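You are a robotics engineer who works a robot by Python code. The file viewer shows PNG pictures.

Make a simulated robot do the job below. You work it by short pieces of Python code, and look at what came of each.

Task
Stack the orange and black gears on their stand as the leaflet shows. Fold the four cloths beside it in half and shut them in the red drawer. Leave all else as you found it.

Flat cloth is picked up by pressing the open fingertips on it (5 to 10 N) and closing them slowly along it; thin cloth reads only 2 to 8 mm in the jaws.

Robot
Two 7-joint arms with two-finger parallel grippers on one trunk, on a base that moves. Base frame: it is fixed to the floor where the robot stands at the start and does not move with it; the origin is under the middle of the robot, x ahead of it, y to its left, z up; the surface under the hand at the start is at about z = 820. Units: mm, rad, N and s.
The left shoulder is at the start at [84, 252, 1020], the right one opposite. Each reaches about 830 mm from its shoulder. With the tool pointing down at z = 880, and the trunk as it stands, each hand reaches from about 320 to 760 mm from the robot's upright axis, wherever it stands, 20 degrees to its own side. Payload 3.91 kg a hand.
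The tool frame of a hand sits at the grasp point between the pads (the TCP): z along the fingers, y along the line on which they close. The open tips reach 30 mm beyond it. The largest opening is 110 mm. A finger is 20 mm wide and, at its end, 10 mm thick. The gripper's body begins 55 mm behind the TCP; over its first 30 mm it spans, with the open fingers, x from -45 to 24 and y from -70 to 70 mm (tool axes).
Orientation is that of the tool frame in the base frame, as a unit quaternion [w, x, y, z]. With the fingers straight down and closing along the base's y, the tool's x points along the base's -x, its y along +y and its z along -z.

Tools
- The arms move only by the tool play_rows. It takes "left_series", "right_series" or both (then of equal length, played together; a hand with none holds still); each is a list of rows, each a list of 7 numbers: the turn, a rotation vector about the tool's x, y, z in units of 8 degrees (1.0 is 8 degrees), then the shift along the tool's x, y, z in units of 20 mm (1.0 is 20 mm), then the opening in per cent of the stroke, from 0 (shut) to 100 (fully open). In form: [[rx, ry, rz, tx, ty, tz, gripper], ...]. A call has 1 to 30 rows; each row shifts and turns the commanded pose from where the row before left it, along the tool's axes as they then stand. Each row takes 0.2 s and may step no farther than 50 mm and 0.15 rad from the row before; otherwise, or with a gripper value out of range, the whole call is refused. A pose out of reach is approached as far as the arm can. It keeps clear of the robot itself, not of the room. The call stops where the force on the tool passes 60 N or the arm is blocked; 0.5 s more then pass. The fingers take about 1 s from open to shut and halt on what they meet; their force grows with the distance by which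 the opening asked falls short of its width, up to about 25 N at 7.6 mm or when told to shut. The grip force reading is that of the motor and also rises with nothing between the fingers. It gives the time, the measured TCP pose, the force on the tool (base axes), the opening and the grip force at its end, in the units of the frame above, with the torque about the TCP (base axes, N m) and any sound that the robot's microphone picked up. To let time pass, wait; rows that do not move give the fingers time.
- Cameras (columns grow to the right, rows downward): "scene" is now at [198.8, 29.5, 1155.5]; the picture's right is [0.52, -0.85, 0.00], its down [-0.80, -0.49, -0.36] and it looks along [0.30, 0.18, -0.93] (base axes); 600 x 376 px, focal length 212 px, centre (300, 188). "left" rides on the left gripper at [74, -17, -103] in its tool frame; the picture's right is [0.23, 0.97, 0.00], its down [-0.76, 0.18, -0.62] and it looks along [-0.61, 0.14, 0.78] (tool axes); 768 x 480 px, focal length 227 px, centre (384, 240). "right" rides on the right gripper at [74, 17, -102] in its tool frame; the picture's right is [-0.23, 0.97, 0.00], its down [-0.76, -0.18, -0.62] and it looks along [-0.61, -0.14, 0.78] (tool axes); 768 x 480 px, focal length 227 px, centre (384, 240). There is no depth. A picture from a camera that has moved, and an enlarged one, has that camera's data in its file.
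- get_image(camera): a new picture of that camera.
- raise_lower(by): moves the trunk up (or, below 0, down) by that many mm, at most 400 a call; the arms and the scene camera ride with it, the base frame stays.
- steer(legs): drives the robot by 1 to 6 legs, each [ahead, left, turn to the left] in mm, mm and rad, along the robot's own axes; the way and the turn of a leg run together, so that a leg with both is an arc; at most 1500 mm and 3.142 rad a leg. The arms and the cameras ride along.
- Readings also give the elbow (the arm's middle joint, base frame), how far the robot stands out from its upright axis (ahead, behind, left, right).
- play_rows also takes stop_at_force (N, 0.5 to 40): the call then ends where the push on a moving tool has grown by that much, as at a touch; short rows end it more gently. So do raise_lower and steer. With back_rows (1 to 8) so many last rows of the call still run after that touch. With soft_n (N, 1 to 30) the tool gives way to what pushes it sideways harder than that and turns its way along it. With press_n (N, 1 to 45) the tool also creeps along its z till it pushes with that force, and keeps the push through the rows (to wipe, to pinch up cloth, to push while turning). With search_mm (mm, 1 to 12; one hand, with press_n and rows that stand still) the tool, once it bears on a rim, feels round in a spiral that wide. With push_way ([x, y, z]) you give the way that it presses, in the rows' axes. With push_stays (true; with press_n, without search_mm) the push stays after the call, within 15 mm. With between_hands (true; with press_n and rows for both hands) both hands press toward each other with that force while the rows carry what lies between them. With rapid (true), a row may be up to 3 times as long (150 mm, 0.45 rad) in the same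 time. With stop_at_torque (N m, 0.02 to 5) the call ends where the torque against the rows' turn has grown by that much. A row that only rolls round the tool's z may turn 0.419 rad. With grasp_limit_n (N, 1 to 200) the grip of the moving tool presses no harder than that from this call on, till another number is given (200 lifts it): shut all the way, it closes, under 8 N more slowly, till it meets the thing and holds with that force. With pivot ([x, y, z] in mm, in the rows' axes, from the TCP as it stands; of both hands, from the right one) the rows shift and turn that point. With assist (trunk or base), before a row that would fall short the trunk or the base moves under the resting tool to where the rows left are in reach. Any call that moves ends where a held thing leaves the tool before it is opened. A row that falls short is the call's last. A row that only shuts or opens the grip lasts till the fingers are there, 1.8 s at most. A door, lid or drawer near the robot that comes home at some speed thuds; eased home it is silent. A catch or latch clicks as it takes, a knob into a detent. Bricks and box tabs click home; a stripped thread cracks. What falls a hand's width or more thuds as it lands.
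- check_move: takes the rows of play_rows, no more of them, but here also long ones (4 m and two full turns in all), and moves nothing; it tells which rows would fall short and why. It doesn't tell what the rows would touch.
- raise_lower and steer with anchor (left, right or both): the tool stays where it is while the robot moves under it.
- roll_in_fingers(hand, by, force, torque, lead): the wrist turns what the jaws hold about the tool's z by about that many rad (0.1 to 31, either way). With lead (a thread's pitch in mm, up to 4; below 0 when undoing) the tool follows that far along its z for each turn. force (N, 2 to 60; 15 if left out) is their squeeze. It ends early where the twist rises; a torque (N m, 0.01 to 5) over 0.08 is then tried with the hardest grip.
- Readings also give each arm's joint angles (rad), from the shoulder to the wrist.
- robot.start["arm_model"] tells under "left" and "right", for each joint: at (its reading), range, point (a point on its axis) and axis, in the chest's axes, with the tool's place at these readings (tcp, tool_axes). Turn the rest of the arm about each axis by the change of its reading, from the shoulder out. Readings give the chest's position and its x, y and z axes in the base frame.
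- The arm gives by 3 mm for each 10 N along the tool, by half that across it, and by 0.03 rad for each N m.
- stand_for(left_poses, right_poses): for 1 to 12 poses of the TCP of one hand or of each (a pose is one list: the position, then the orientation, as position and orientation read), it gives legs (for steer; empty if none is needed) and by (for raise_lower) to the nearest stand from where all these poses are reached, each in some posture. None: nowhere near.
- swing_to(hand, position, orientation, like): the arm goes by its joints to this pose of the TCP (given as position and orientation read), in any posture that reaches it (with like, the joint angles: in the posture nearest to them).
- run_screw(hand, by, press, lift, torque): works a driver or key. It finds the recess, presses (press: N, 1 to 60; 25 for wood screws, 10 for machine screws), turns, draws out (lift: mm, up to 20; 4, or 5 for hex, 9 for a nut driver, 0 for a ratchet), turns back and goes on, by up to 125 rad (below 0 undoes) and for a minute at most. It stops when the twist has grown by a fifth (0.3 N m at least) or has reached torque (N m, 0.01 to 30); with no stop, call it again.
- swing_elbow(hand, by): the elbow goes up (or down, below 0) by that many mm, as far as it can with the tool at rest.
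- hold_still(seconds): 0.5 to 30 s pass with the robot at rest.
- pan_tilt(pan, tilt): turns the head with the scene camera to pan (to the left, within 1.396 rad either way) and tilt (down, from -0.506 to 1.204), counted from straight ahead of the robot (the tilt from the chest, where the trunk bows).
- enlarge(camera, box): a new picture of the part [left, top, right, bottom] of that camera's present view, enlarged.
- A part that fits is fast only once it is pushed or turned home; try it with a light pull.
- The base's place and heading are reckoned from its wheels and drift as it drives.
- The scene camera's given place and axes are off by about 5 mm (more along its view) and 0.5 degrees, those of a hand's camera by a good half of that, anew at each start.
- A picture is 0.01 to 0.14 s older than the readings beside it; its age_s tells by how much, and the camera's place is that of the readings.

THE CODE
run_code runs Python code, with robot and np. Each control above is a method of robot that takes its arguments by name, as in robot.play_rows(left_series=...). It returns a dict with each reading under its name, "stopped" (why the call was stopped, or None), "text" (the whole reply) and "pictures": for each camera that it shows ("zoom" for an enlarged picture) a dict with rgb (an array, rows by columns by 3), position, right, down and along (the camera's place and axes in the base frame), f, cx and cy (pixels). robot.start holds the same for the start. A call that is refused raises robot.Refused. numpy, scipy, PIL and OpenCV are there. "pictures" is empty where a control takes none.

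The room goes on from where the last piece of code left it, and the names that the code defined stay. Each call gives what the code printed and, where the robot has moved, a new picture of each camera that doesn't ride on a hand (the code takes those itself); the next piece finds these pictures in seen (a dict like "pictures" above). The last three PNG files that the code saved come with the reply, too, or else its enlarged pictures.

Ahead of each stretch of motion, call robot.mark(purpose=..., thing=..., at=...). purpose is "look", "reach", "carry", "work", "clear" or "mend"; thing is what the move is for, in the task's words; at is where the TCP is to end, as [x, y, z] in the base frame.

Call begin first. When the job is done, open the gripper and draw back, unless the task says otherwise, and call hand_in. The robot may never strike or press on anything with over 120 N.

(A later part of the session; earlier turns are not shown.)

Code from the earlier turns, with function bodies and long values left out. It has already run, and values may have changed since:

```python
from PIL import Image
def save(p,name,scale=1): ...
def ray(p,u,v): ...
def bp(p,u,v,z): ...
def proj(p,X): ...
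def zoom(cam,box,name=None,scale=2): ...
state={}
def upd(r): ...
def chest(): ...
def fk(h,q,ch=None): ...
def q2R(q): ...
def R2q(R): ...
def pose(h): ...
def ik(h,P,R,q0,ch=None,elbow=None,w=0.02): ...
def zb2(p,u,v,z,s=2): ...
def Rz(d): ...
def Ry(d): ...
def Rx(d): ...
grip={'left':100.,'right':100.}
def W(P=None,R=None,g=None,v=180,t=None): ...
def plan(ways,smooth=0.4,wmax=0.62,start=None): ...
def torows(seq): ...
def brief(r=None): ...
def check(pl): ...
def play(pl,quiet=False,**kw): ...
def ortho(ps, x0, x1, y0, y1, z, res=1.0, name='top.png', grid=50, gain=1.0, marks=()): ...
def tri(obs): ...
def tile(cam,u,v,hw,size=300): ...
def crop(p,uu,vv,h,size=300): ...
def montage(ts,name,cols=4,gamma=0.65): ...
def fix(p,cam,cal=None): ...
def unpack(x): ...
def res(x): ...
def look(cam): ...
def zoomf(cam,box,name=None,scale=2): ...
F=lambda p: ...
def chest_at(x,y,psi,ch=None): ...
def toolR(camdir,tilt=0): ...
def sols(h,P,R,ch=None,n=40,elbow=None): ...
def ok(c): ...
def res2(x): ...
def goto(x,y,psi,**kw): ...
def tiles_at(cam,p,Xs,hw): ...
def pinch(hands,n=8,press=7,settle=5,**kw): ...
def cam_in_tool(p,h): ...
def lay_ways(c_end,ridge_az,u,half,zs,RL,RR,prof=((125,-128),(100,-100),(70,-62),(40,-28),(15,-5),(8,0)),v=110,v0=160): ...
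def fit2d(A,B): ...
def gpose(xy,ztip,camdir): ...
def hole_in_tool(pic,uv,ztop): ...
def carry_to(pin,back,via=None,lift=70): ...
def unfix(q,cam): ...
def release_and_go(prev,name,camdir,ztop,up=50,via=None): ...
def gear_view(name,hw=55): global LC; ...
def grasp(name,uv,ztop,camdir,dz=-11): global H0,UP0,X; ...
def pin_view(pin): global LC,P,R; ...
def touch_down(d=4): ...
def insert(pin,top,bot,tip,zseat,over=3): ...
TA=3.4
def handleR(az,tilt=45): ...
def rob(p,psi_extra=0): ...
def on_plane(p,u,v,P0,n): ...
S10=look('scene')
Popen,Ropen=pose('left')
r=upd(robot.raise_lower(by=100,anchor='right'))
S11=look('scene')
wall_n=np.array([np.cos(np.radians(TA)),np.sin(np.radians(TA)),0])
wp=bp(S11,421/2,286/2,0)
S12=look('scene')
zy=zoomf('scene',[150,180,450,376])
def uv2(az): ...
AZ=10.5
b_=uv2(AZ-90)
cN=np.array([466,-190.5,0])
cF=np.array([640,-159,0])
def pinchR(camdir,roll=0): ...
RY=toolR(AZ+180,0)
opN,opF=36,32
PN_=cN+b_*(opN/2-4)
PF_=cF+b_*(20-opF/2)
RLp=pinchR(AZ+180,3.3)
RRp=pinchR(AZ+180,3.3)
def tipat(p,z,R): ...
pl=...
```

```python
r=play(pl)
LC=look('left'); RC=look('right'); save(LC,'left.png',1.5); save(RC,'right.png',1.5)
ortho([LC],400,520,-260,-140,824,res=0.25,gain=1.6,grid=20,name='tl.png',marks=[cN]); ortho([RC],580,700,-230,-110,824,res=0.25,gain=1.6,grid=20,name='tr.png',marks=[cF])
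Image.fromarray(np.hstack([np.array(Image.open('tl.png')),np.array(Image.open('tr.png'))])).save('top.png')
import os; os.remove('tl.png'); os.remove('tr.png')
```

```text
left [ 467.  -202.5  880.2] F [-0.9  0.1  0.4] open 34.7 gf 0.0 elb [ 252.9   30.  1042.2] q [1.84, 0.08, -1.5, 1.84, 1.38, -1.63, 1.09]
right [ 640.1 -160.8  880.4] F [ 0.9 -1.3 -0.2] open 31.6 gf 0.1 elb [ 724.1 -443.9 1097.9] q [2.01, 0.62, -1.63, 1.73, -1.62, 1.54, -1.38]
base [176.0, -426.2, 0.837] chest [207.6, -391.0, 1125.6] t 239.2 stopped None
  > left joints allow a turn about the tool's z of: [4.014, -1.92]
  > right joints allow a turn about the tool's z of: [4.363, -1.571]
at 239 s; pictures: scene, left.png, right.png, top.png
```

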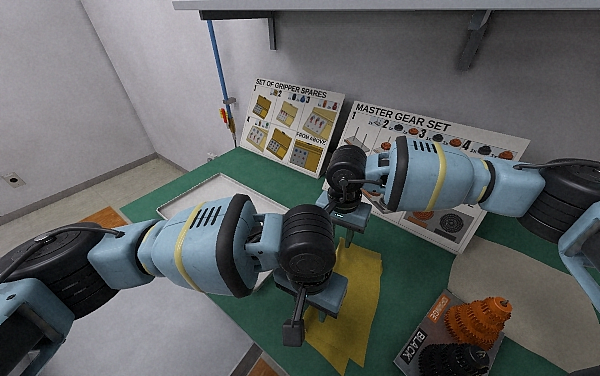

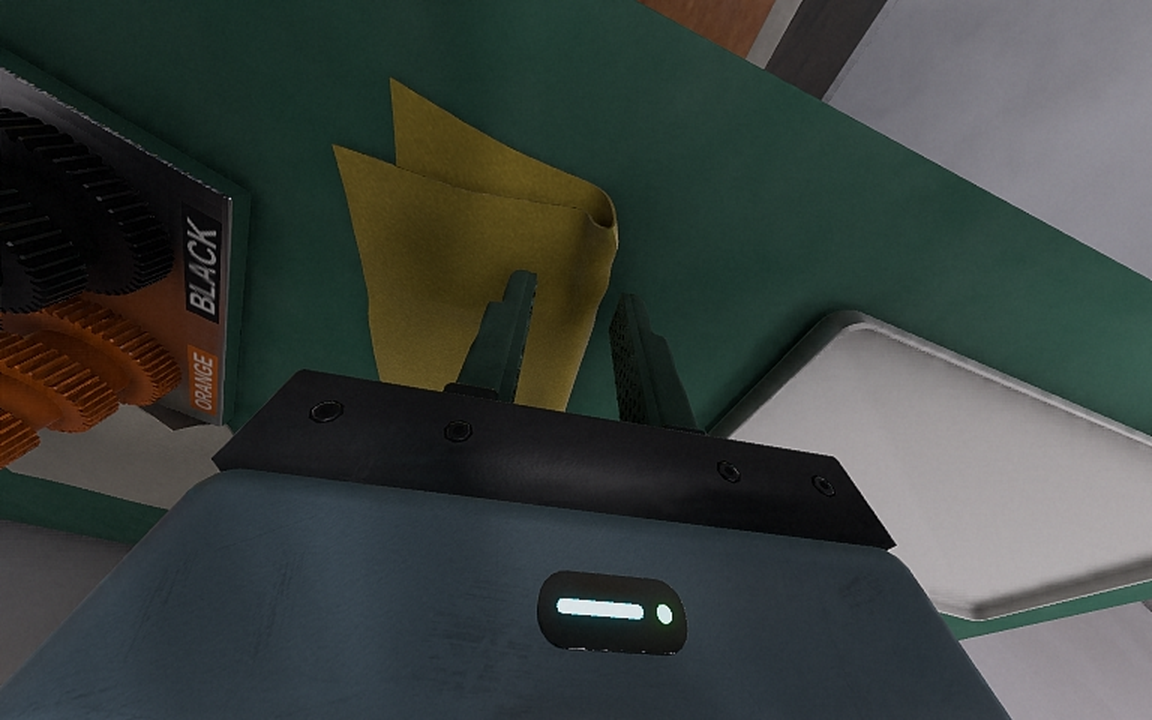

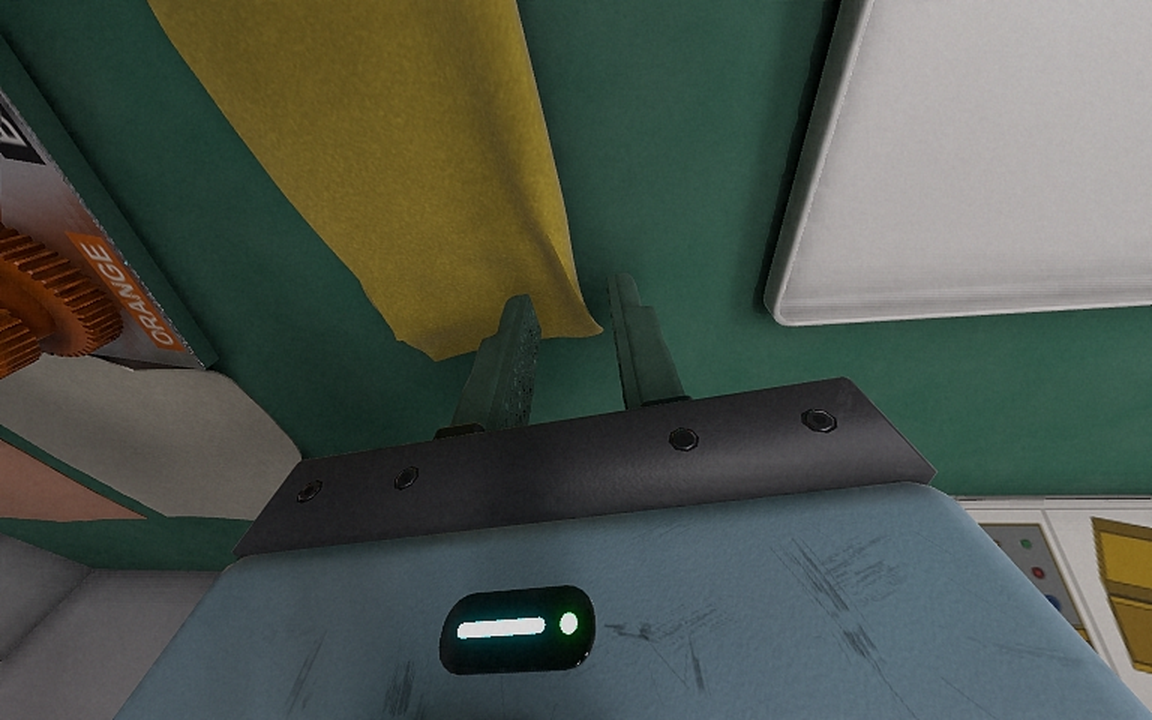

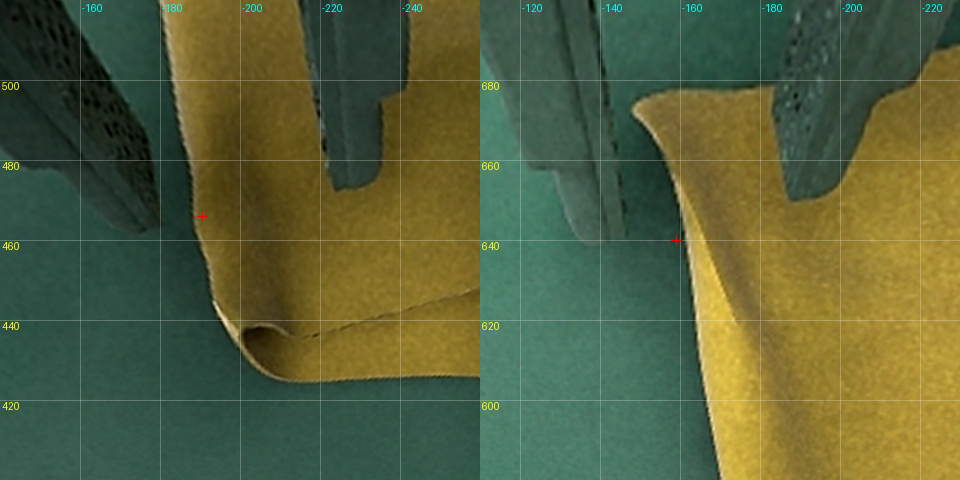

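```python
def wrench0(hs): return {h:(np.array(state[h+'_force']),np.array(state[h+'_torque'])) for h in hs}
def load_y(h,z0):
    R=pose(h)[1]; Fm=np.array(state[h+'_force']); f=R.T@(Fm-z0[h][0]); t=R.T@(np.array(state[h+'_torque'])-z0[h][1])*1000
    y=(t[0]+30*f[1])/f[2] if abs(f[2])>1 else np.nan
    return y,-f[2]
def level(hs,z0,press=8,first=5,maxit=5):
    rolls={h:0. for h in hs}; step={h:0.018 for h in hs}; last={h:0 for h in hs}; tot={h:0. for h in hs}
    for it in range(maxit+1):
        rows={h+'_series':([[rolls[h]/np.radians(8),0,0,0,0,0,grip[h]]]+[[0,0,0,0,0,0,grip[h]]]*((first-1) if it==0 else 2)) for h in hs}
        r=upd(robot.play_rows(**rows,press_n=press,push_stays=True)); done=True
        for h in hs:
            y,fz=load_y(h,z0); half=state[h+'_opening']/2+4; e=y/half; tot[h]+=rolls[h]
            print(it,h,'load at',round(float(e),2),'Fz',round(float(fz),1),'z',state[h+'_position'][2],'roll so far',round(tot[h],3))
            if np.isnan(e) or fz<4: rolls[h]=0; done=False
            elif abs(e)>0.5:
                sg=-np.sign(e)
                if last[h] and sg!=last[h]: step[h]*=0.5
                rolls[h]=float(sg*step[h]*(1 if abs(e)>0.8 else 0.5)); last[h]=sg; done=False
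            else: rolls[h]=0
        if done or r['stopped']: return done,tot
    return False,tot
z0=wrench0(['left','right'])
r=play(plan({'left':[W(tipat(PN_-3*b_,826,RLp),RLp,v=70)],'right':[W(tipat(PF_+2*b_,826,RRp),RRp,v=70)]},smooth=0.3),quiet=True)
robot.mark(purpose="work", thing="folded yellow cloth: pinch its crease", at=[466,-186,851])
print(level(['left','right'],z0))
montage([tile('left',384,205,60,size=500),tile('right',384,205,60,size=500)],'m1.png',cols=2);
```

```text
0 left load at 1.58 Fz 7.8 z 851.0 roll so far 0.0
0 right load at -0.6 Fz 8.9 z 847.7 roll so far 0.0
1 left load at 1.25 Fz 6.2 z 850.7 roll so far -0.018
1 right load at 0.59 Fz 8.7 z 847.8 roll so far 0.009
2 left load at -0.38 Fz 6.4 z 850.5 roll so far -0.036
2 right load at 0.36 Fz 8.2 z 847.8 roll so far 0.004
(True, {'left': -0.036, 'right': 0.0045})
at 243 s; pictures: scene, m1.png
```

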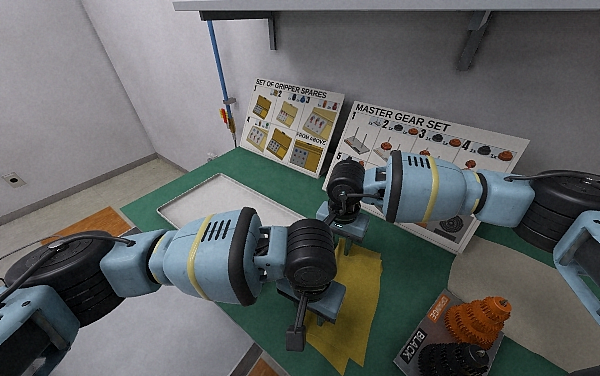

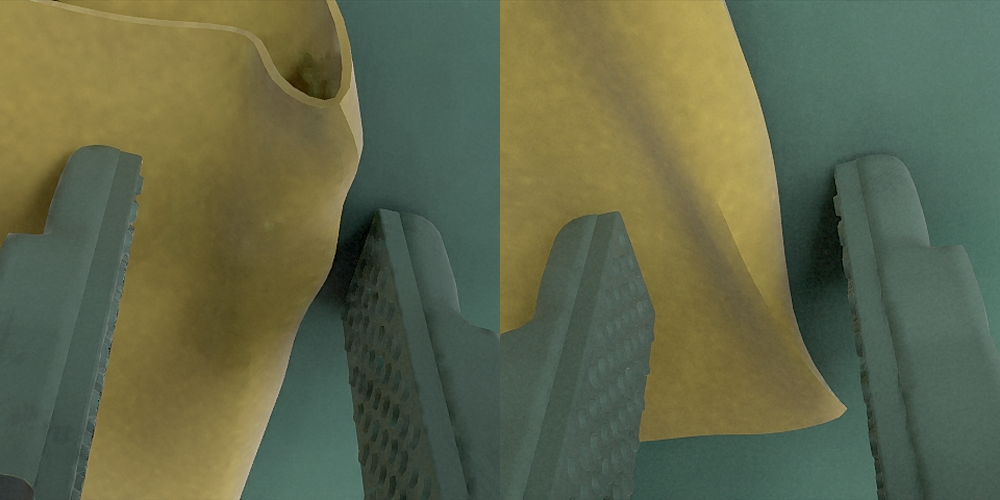

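```python
def close_on(shifts,n=7,press=8):
    rows={}
    for h,sy in shifts.items():
        gs=np.linspace(grip[h],0,n+1)[1:]
        rows[h+'_series']=[[0,0,0,0,(sy/(n-1)/20 if i<n-1 else 0),0,round(float(g),1)] for i,g in enumerate(gs)]+[[0,0,0,0,0,0,0]]*2
    r=upd(robot.play_rows(**rows,press_n=press))
    for h in shifts: grip[h]=0.
    brief(r); return r
r=close_on({'left':13,'right':-12})
LC=look('left'); RC=look('right')
montage([tile('left',384,170,110,size=600),tile('right',384,170,110,size=600)],'m1.png',cols=2);
```

```text
left [ 466.  -188.1  851. ] F [ 0.6 -1.   8.5] open 5.9 gf 2.8 elb [ 245.    32.9 1028.1] q [1.8, 0.1, -1.54, 1.82, 1.33, -1.61, 1.05]
right [ 642.2 -174.7  848.2] F [-0.2 -0.4  8.1] open 2.8 gf 25.2 elb [ 726.9 -457.9 1081.9] q [1.96, 0.65, -1.66, 1.76, -1.68, 1.49, -1.37]
base [176.0, -426.2, 0.837] chest [206.8, -391.6, 1125.6] t 250.0 stopped None
  > left_mean force: [0.6, -1.07, 8.14]
  > right_mean force: [-0.24, -0.47, 8.13]
  > left joints allow a turn about the tool's z of: [4.014, -2.094]
  > right joints allow a turn about the tool's z of: [4.363, -1.571]
at 250 s; pictures: scene, m1.png
```

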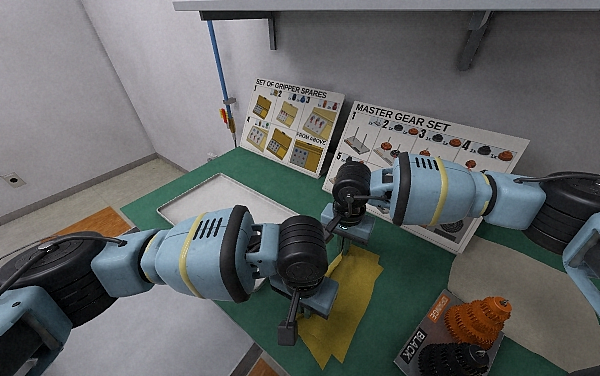

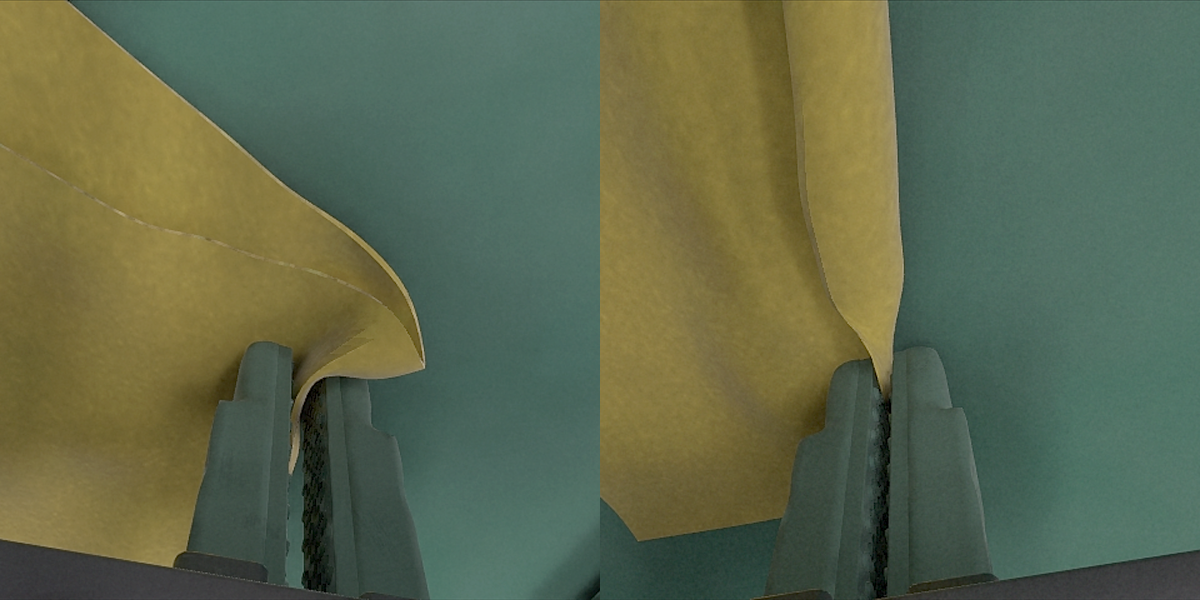

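```python
def pair_state():
    L,_=pose('left'); R_,_=pose('right'); d=L-R_
    return (L+R_)/2,np.degrees(np.arctan2(d[1],d[0])),np.linalg.norm(d[:2])/2
def pair_ways(pts,half,g=None):
    """pts: (centre xyz of the TCPs, azimuth right->left, speed[, lean deg about the ridge])"""
    ws={'left':[],'right':[]}
    for p in pts:
        c,az,v=p[:3]; lean=p[3] if len(p)>3 else 0; R=toolR(az,0)@Rx(lean)
        ws['left'].append(W(np.array(c)+half*uv2(az),R,g,v=v)); ws['right'].append(W(np.array(c)-half*uv2(az),R,g,v=v))
    return ws
c0,az0,half=pair_state(); az0%=360; print(c0,az0,half)
robot.mark(purpose="carry", thing="folded yellow cloth, into the red drawer", at=[85,245,721])
bb=uv2(az0+90)
ws=pair_ways([(c0+[0,0,25]+bb*4,az0,50),(c0+[0,0,90]+bb*25,az0,110),(c0+[0,0,165]+bb*30,az0,130)],half)
pl=plan(ws,smooth=0.3)
if ok(check(pl)): play(pl)
S=look('scene'); zoom('scene',[200,150,480,376],'z1.png')
montage([tile('left',384,170,150,size=600),tile('right',384,170,150,size=600)],'m1.png',cols=2);
```

```text
[ 554.1 -181.4  849.6] 184.34896944777165 88.3544000036218
11 rows; every row is in reach
left [ 467.4 -218.2 1010.7] F [-0.2 -0.3  0.6] open 2.5 gf 25.1 elb [ 275.    16.8 1152.9] q [2.16, 0.0, -1.4, 1.8, 1.7, -1.72, 1.06]
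right [ 645.4 -205.6 1011.6] F [ 0.1 -1.5 -0.7] open 2.5 gf 24.6 elb [ 735.1 -497.  1154. ] q [2.2, 0.77, -1.48, 1.88, -1.42, 1.71, -1.25]
base [176.0, -426.2, 0.837] chest [207.0, -391.6, 1127.3] t 252.9 stopped None
  > left joints allow a turn about the tool's z of: [4.014, -1.92]
  > right joints allow a turn about the tool's z of: [4.189, -1.745]
at 254 s; pictures: scene, z1.png, m1.png
```

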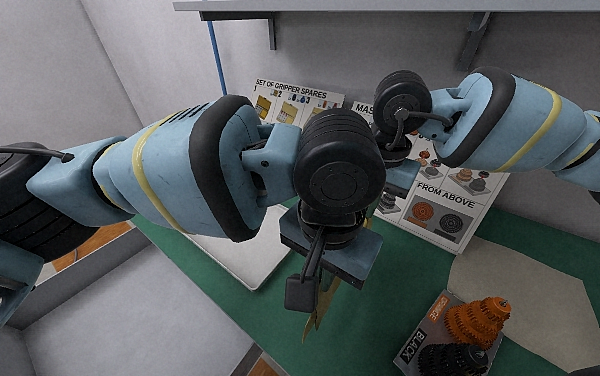

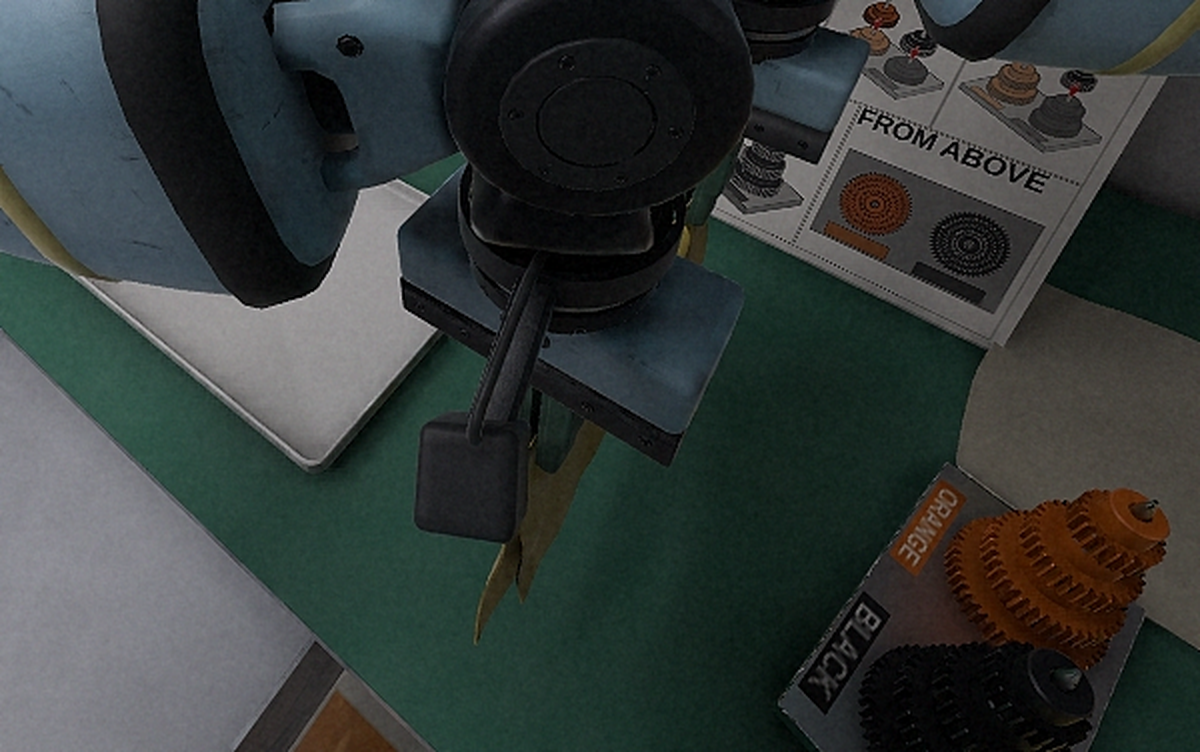

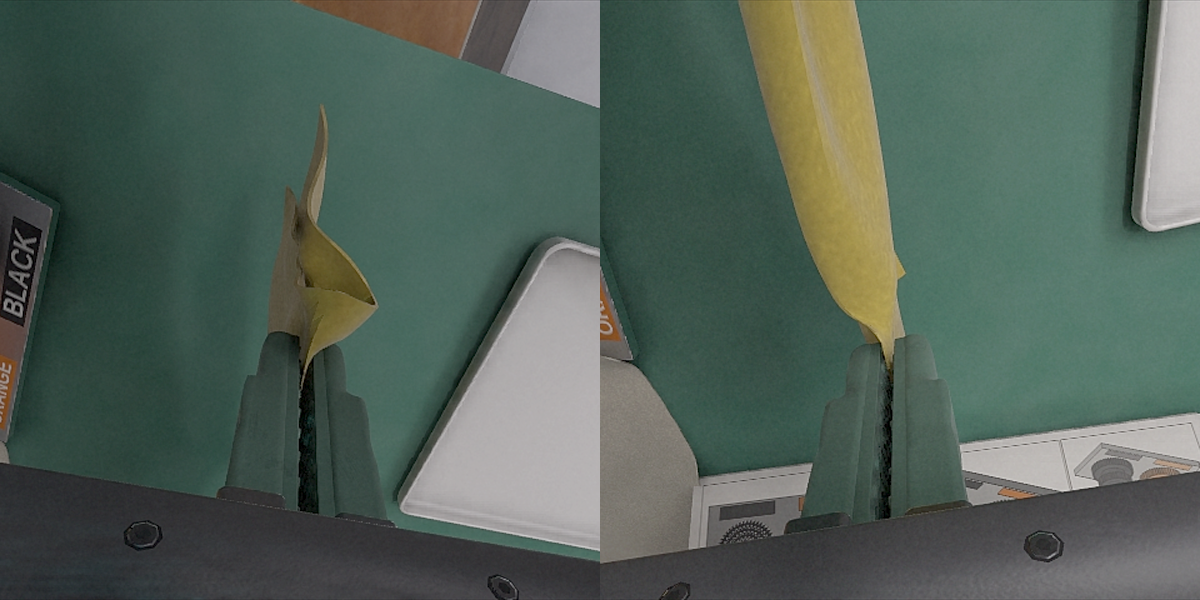

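```python
goto(145,-268,93.4)
S13=look('scene'); save(S13,'scene.png',2); LC=look('left'); RC=look('right'); save(LC,'left.png',1.5); save(RC,'right.png',1.5)
```

```text
left [ 194.6   85.  1011. ] F [-0.4 -0.6  0.5] open 2.5 gf 24.6 elb [-108.9  107.9 1153. ] q [2.16, 0.0, -1.4, 1.8, 1.7, -1.72, 1.05]
right [ 308.6  222.  1011.4] F [ 0.9 -0.5 -0.4] open 2.5 gf 25.0 elb [ 579.9   85.9 1153.9] q [2.2, 0.77, -1.48, 1.88, -1.42, 1.71, -1.25]
base [143.2, -274.5, 1.651] chest [139.9, -223.3, 1127.2] t 256.5 stopped None
[540.0, 300.0, 310.0, 530.0]
at 259 s; pictures: scene, scene.png, left.png, right.png
```

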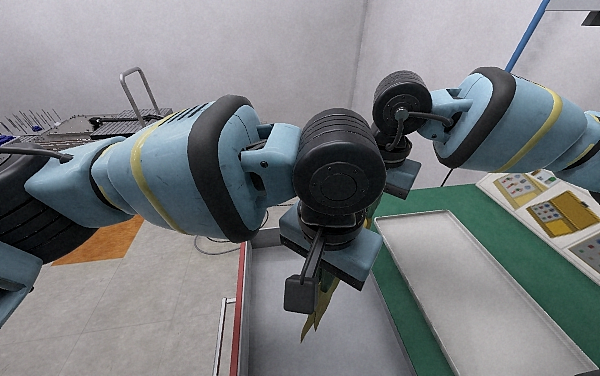

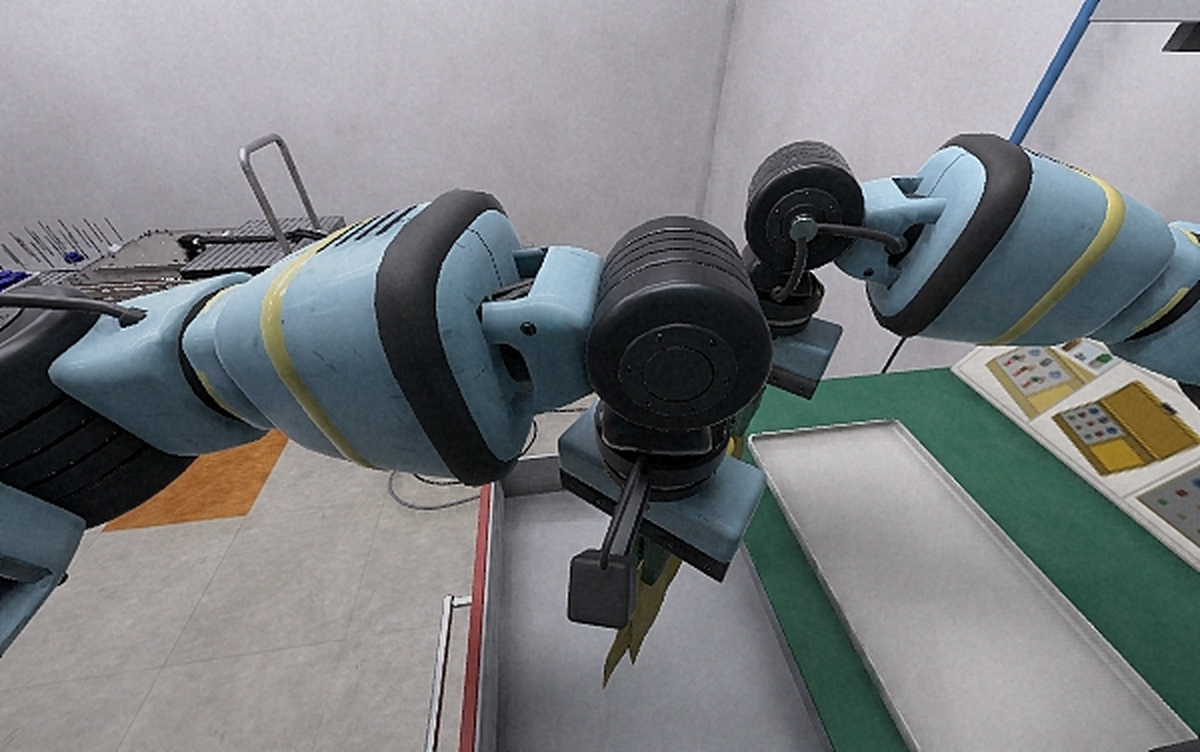

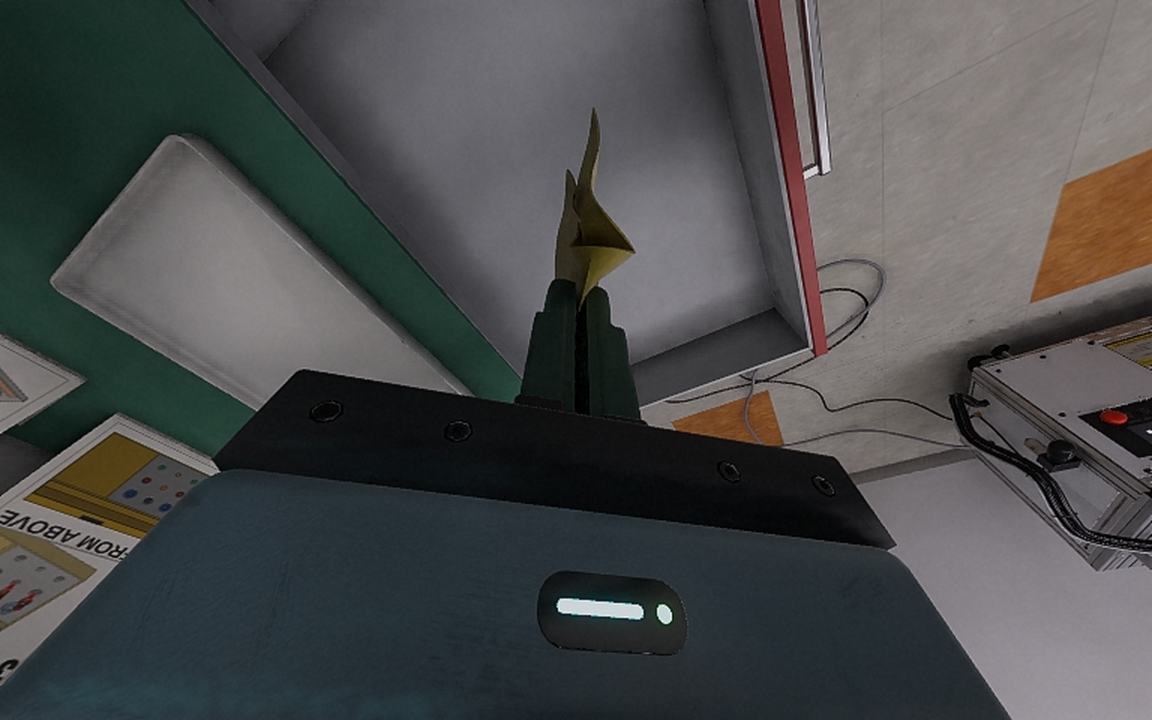

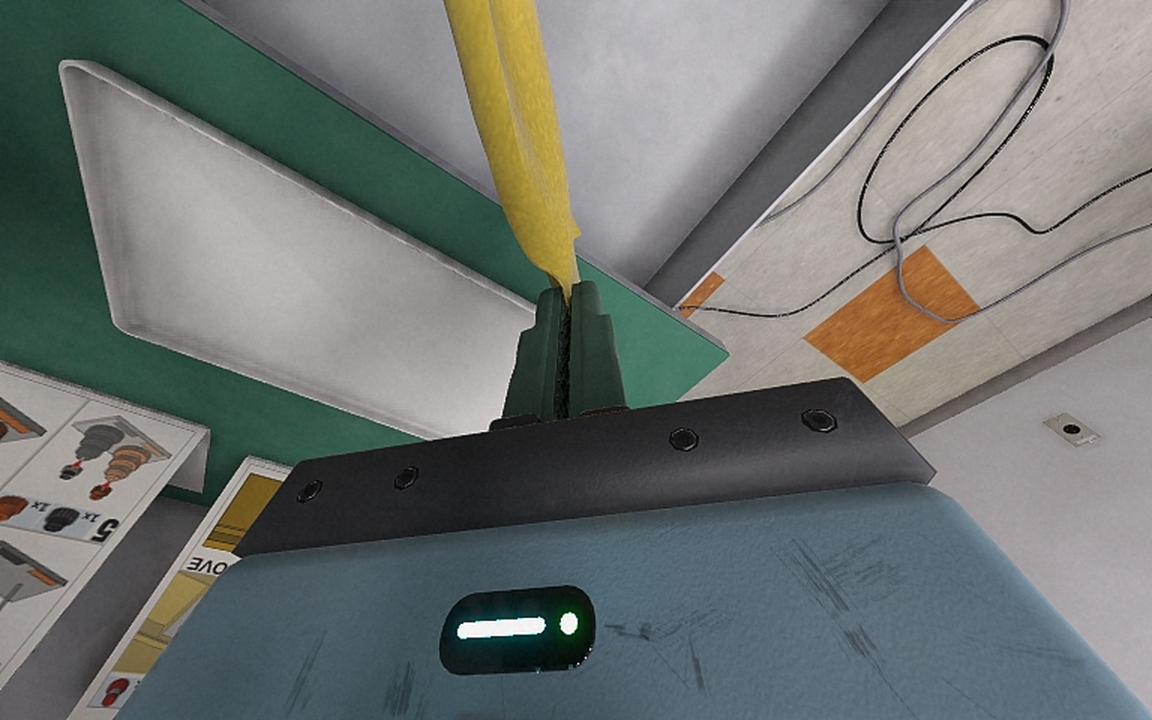

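```python
print('top corner',tri([(LC,808/1.5,346/1.5),(S13,499/2,481/2)]),tri([(LC,808/1.5,346/1.5),(S10,163/2,452/2)]))
print('floor corner',tri([(LC,775/1.5,308/1.5),(S13,503/2,498/2)]),tri([(LC,775/1.5,308/1.5),(S10,208/2,492/2)]))
print('top',bp(LC,808/1.5,346/1.5,775),'floor',bp(LC,775/1.5,308/1.5,683),bp(LC,775/1.5,308/1.5,676))
print('far wall floor line',bp(RC,648/1.5,284/1.5,683),bp(RC,885/1.5,2/1.5,683),'top line',bp(RC,680/1.5,306/1.5,775),bp(RC,962/1.5,2/1.5,775))
print('table corner',bp(RC,730/1.5,354/1.5,819),'edge',bp(RC,185/1.5,2/1.5,819),bp(LC,183/1.5,2/1.5,819),bp(LC,515/1.5,370/1.5,819))
print('front floor line',bp(LC,705/1.5,5/1.5,683),'near wall floor',bp(LC,265/1.5,62/1.5,683),bp(LC,312/1.5,3/1.5,683))
```

```text
top corner (array([ 57.1, 248.6, 886.5]), [5.9, 5.9]) (array([ 14. , 369.5, 774.1]), [1.6, 1.6])
floor corner (array([ 26.9, 328.9, 730.9]), [1.3, 1.3]) (array([ 16.6, 364.8, 688. ]), [3.6, 3.6])
top [ 12.7 369.  775. ] floor [ 11.1 369.3 683. ] [  8.7 375.  676. ]
far wall floor line [354.2 387.3 683. ] [ 35.  359.8 683. ] top line [328.3 390.9 775. ] [ 47.6 363.5 775. ]
table corner [324.7 452.3 819. ] edge [358.2 -31.2 819. ] [ 351.2 -120.8  819. ] [330.6 211.5 819. ]
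front floor line [ 30.8  18.9 683. ] near wall floor [ 413.4 -128.2  683. ] [ 339.5 -135.1  683. ]
at 259 s; pictures: none, as the robot has not moved
```

```python
DAZ=3.8; UU=uv2(DAZ); VV=uv2(DAZ+90); ZF=684
def dpt(u,v,z): return UU*u+VV*v+np.array([0,0,z])
PROF=((125,-128),(100,-100),(70,-62),(40,-28),(16,-5),(9,0))
def lay_pts(uc,v_end,sgn,zf=ZF,prof=PROF):
    """sgn: direction of the sweep along v"""
    return [(dpt(uc,v_end+sgn*s,zf+30+h),DAZ+180,150 if i==0 else 105) for i,(h,s) in enumerate(prof)]
c0,az0,_=pair_state(); az0%=360; print(c0,az0,_)
pts=lay_pts(188,218,-1)
top=pts[0][0]+[0,0,60]
pts=[((c0+top)/2+[0,0,30],(az0+DAZ+180)/2,180),(top+[0,0,30],DAZ+180,170)]+pts
pl=plan(pair_ways(pts,half),smooth=0.35)
if ok(check(pl)): play(pl)
LC=look('left'); RC=look('right'); save(LC,'left.png',1.5); save(RC,'right.png',1.5)
```

```text
[ 251.6  153.5 1011.2] 230.23558966179843 89.11369142842194
22 rows; every row is in reach
left [ 84.7 225.  723.6] F [-0.3 -0.5  3.5] open 2.5 gf 25.3 elb [-176.1   79.9  996.1] q [1.7, 0.21, -1.68, 1.38, 1.25, -1.32, -0.35]
right [260.8 236.5 723. ] F [1.2 0.3 0.2] open 2.5 gf 24.8 elb [ 520.  105. 1019.] q [1.74, 0.56, -1.74, 1.61, -1.87, 1.24, -0.44]
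base [143.1, -274.3, 1.651] chest [139.5, -223.0, 1127.6] t 263.6 stopped None
  > left joints allow a turn about the tool's z of: [2.618, -4.014]
  > right joints allow a turn about the tool's z of: [4.014, -2.618]
at 264 s; pictures: scene, left.png, right.png
```

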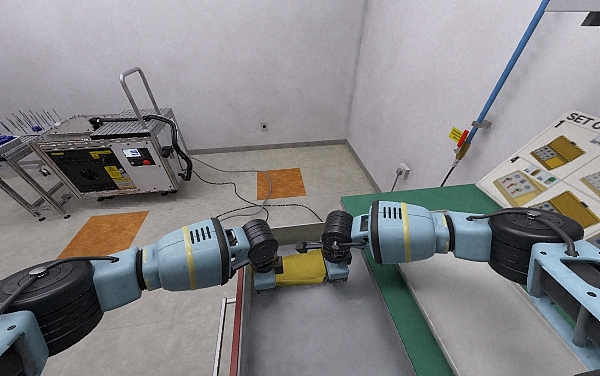

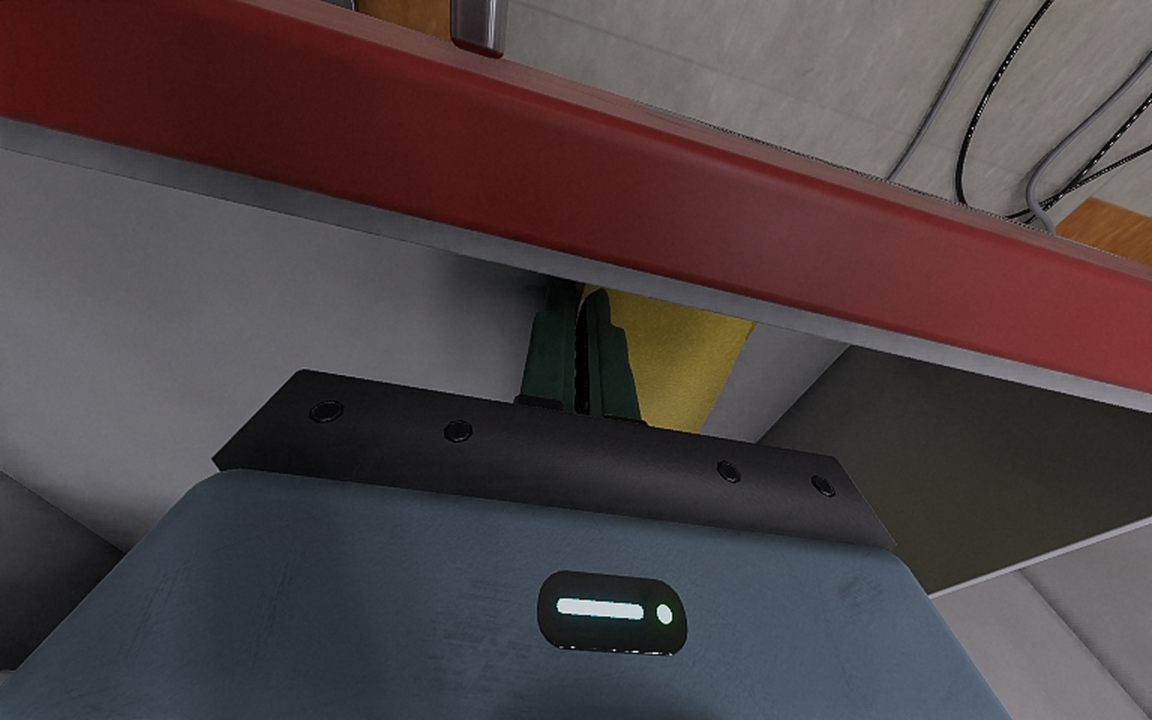

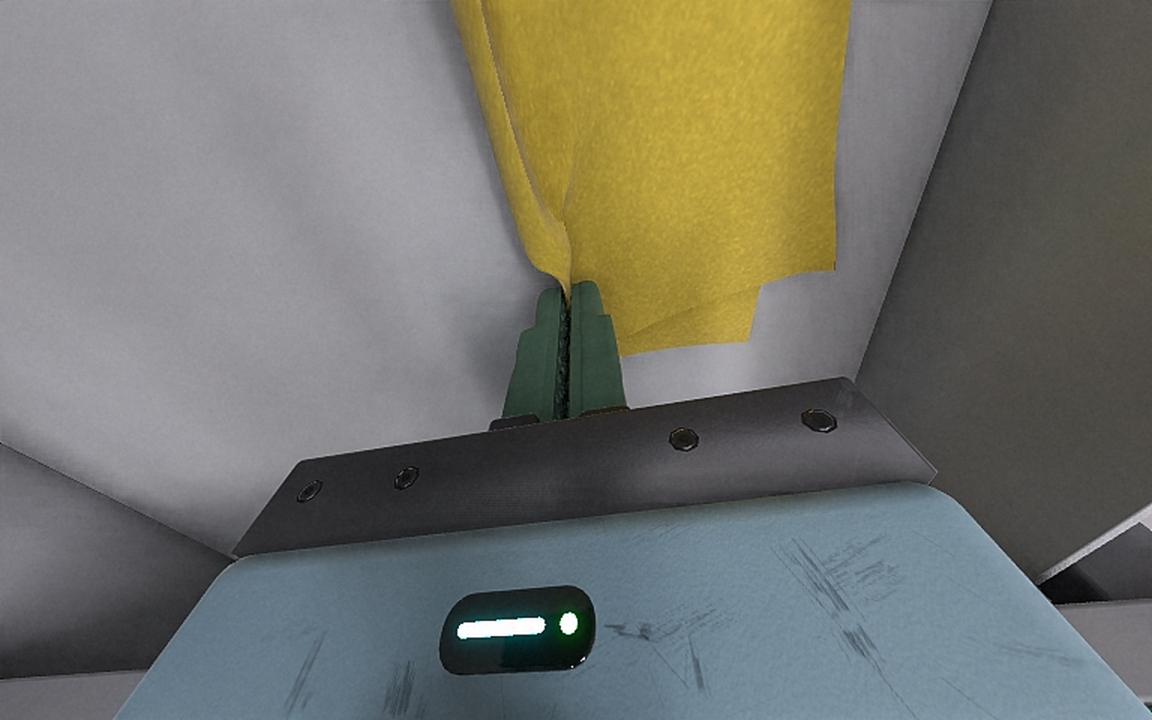

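```python
def let_go(sgn,up=110,g=30):
    U=VV*sgn; ws={}
    for h in('left','right'):
        P,_=pose(h); ws[h]=[W(P+U*5+[0,0,2],g=25,t=0.6),W(P+U*18+[0,0,12],g=g,v=60),W(P+U*28+[0,0,up],g=38,v=160)]
    return play(plan(ws,smooth=0.2))
def inspect_drawer(v0=-160,v1=380,name='top.png'):
    S=look('scene'); ps=[S]
    a=proj(S,[dpt(u,v,ZF) for u in(30,360) for v in(v0,v1)]); box=[int(max(0,a[:,0].min())),int(max(0,a[:,1].min())),int(min(600,a[:,0].max())),int(min(376,a[:,1].max()))]
    ps.append(zoomf('scene',box,'z1.png')); ortho(ps,0,370,v0,v1+20,ZF+3,res=0.5,gain=1.4,name=name)
robot.mark(purpose="clear", thing="yellow cloth in the drawer", at=[85,197,835])
let_go(-1)
LC=look('left'); RC=look('right'); save(RC,'right.png',1.5)
inspect_drawer(150,380)
```

```text
left [ 87.2 196.5 832.9] F [-0.4 -1.3  1. ] open 40.3 gf 0.1 elb [-201.1   91.2 1050. ] q [1.86, 0.28, -1.6, 1.67, 1.37, -1.5, -0.19]
right [262.1 207.7 833.1] F [ 1.5  0.1 -0.3] open 40.6 gf 0.1 elb [ 548.1  105.1 1074. ] q [1.92, 0.66, -1.68, 1.89, -1.75, 1.42, -0.32]
base [143.1, -274.3, 1.651] chest [139.6, -222.8, 1127.1] t 266.0 stopped None
  > left joints allow a turn about the tool's z of: [2.793, -3.316]
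  > right joints allow a turn about the tool's z of: [3.316, -2.618]
at 266 s; pictures: scene, right.png, z1.png, top.png
```

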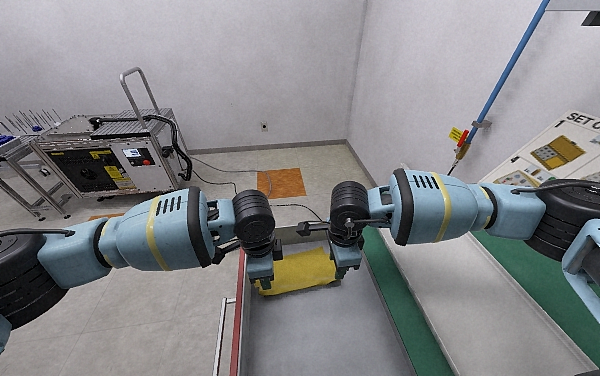

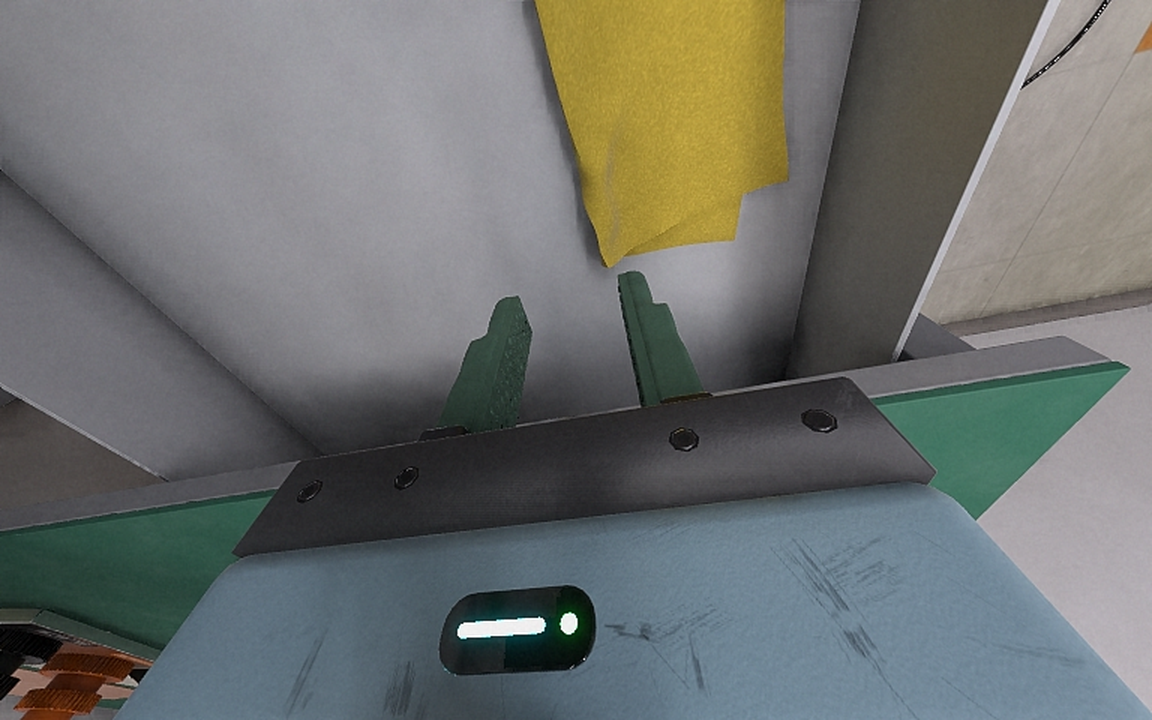

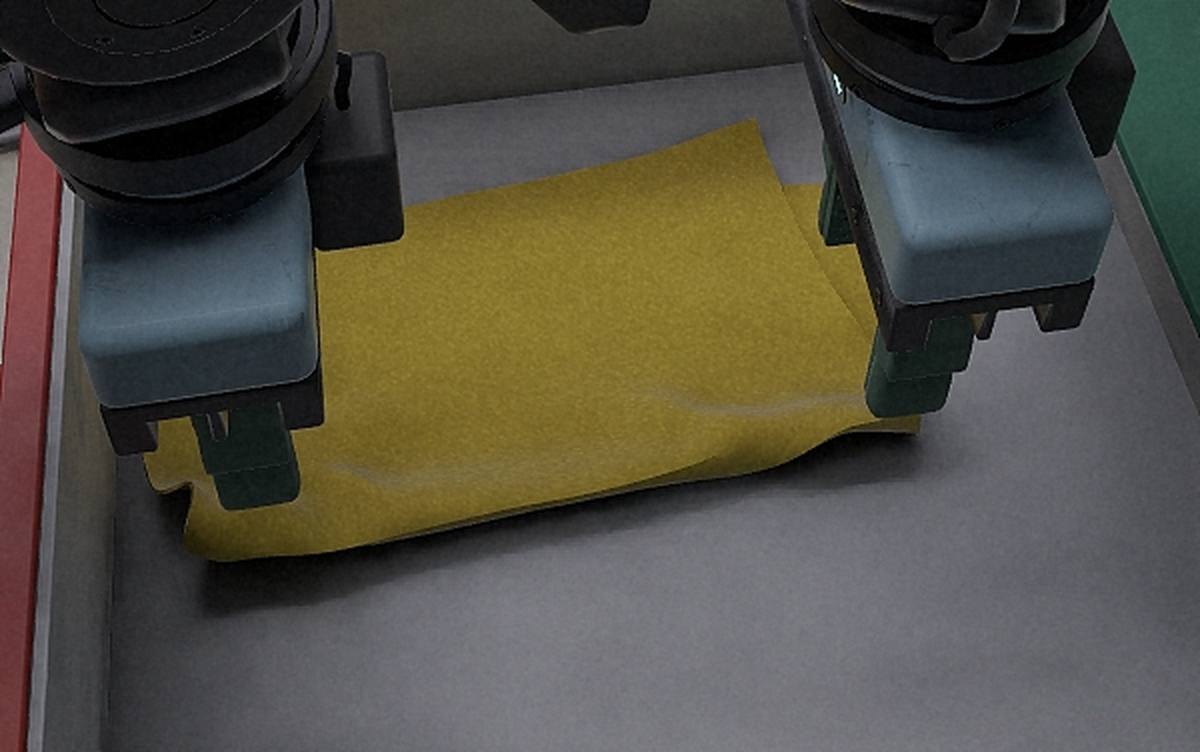

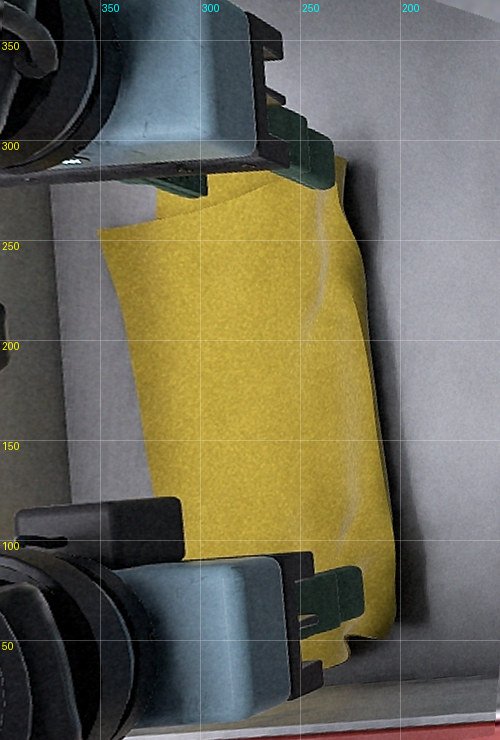

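```python
save(LC,'left.png',1.5)
zl=zoomf('left',[330,60,620,300]); zr=zoomf('right',[330,0,620,240])
ortho([LC,zl],0,200,170,380,ZF+3,res=0.35,gain=1.4,grid=20,name='tl.png'); ortho([RC,zr],150,350,170,380,ZF+3,res=0.35,gain=1.4,grid=20,name='tr.png')
Image.fromarray(np.hstack([np.array(Image.open('tl.png')),np.array(Image.open('tr.png'))])).save('top.png'); os.remove('tl.png'); os.remove('tr.png')
print('right top corner',tri([(RC,790/1.5,180/1.5),(zoomf('scene',[240,230,360,305]),0,0)])[0]*0, bp(RC,790/1.5,180/1.5,ZF+2))
```

```text
right top corner [0. 0. 0.] [259.4 354.6 686. ]
at 266 s; pictures: left.png, top.png
```

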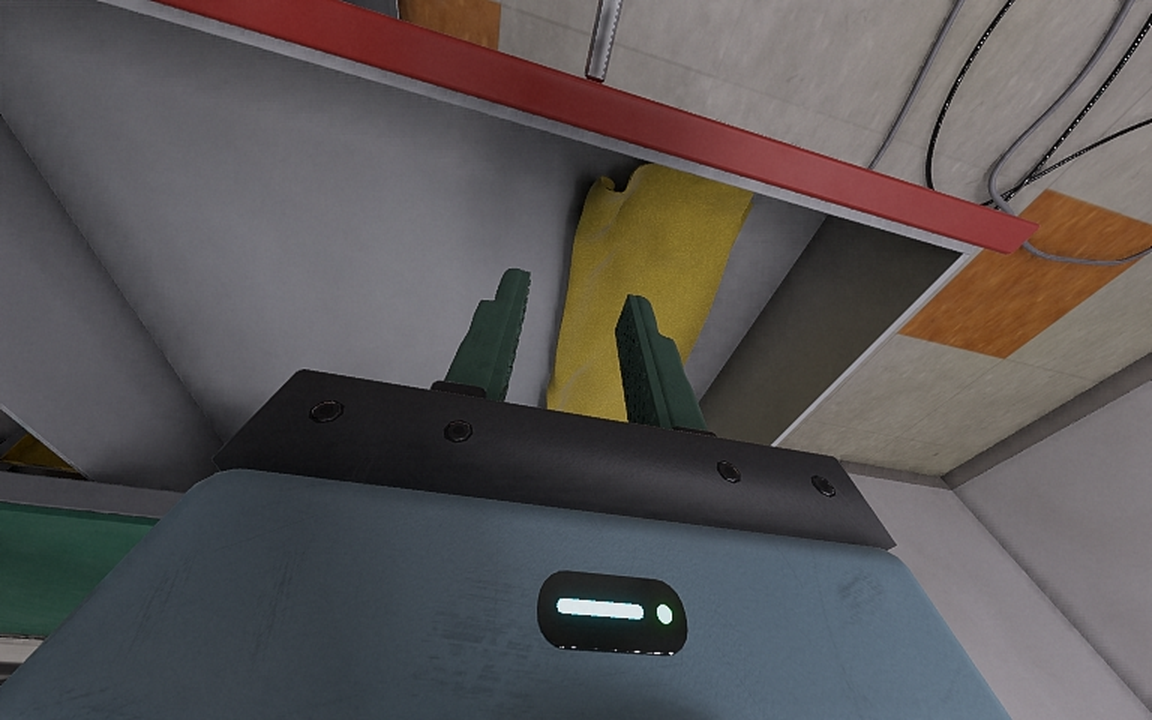

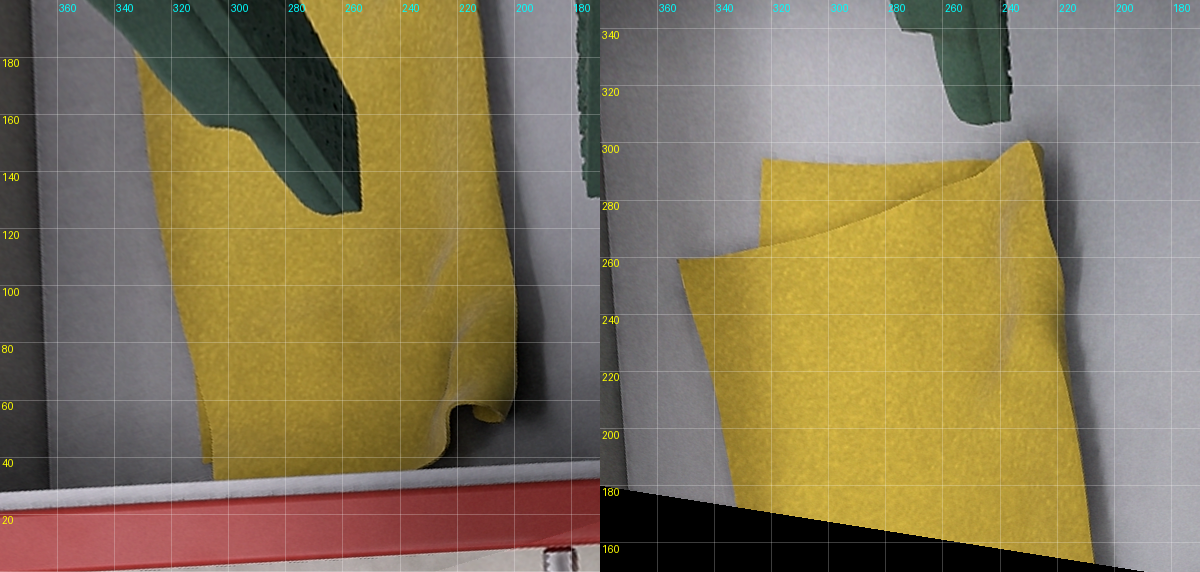

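```python
robot.mark(purpose="mend", thing="yellow cloth: square its top corner", at=[243,340,715])
Rc=toolR(98,0); Pc=np.array([242,340,0.])
pl=plan({'right':[W([250,300,835],toolR(125,0),24),W([242,338,815],Rc,24),W([242,338,748],Rc,24,v=90)]},wmax=0.7)
if ok(check(pl)): play(pl)
RC=look('right'); save(RC,'right.png',1.5)
zr=zoomf('right',[280,110,490,290]); 
ortho([RC,zr],190,320,280,390,ZF+2,res=0.15,gain=1.3,grid=10,marks=[Pc])
RT=cam_in_tool(RC,'right')
for uv in [(309,491),(406,478),(684,439),(819,420)]:
    o,d=ray(RT,uv[0]/1.5,uv[1]/1.5); print(o+d*(24-o[0])/d[0])
RTraw=cam_in_tool(robot.get_image(camera='right')['pictures']['right'],'right')
for uv in [(309,491),(406,478),(684,439),(819,420)]:
    o,d=ray(RTraw,uv[0]/1.5,uv[1]/1.5); print('raw',o+d*(24-o[0])/d[0])
```

```text
17 rows; every row is in reach
left [ 87.5 196.6 832.8] F [-0.4 -1.2  0.9] open 40.3 gf 0.0 elb [-201.    91.2 1049. ] q [1.86, 0.28, -1.6, 1.67, 1.37, -1.5, -0.19]
right [242.1 338.8 747.2] F [ 1.5  0.4 -0.1] open 26.6 gf 0.0 elb [ 451.1  128.  1020.1] q [1.77, 0.35, -1.61, 1.12, -1.76, 1.32, 0.74]
base [143.1, -274.3, 1.651] chest [139.4, -222.4, 1126.3] t 269.7 stopped None
  > right joints allow a turn about the tool's z of: [2.269, -3.665]
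[ 24.  -45.  -67.3]
[ 24.  -24.4 -67.5]
[ 24.   25.3 -67.7]
[ 24.   45.6 -67.8]
raw [ 24.  -50.  -65.6]
raw [ 24.  -28.6 -65.8]
raw [ 24.   23.2 -66. ]
raw [ 24.   44.3 -66. ]
at 270 s; pictures: scene, right.png, top.png
```

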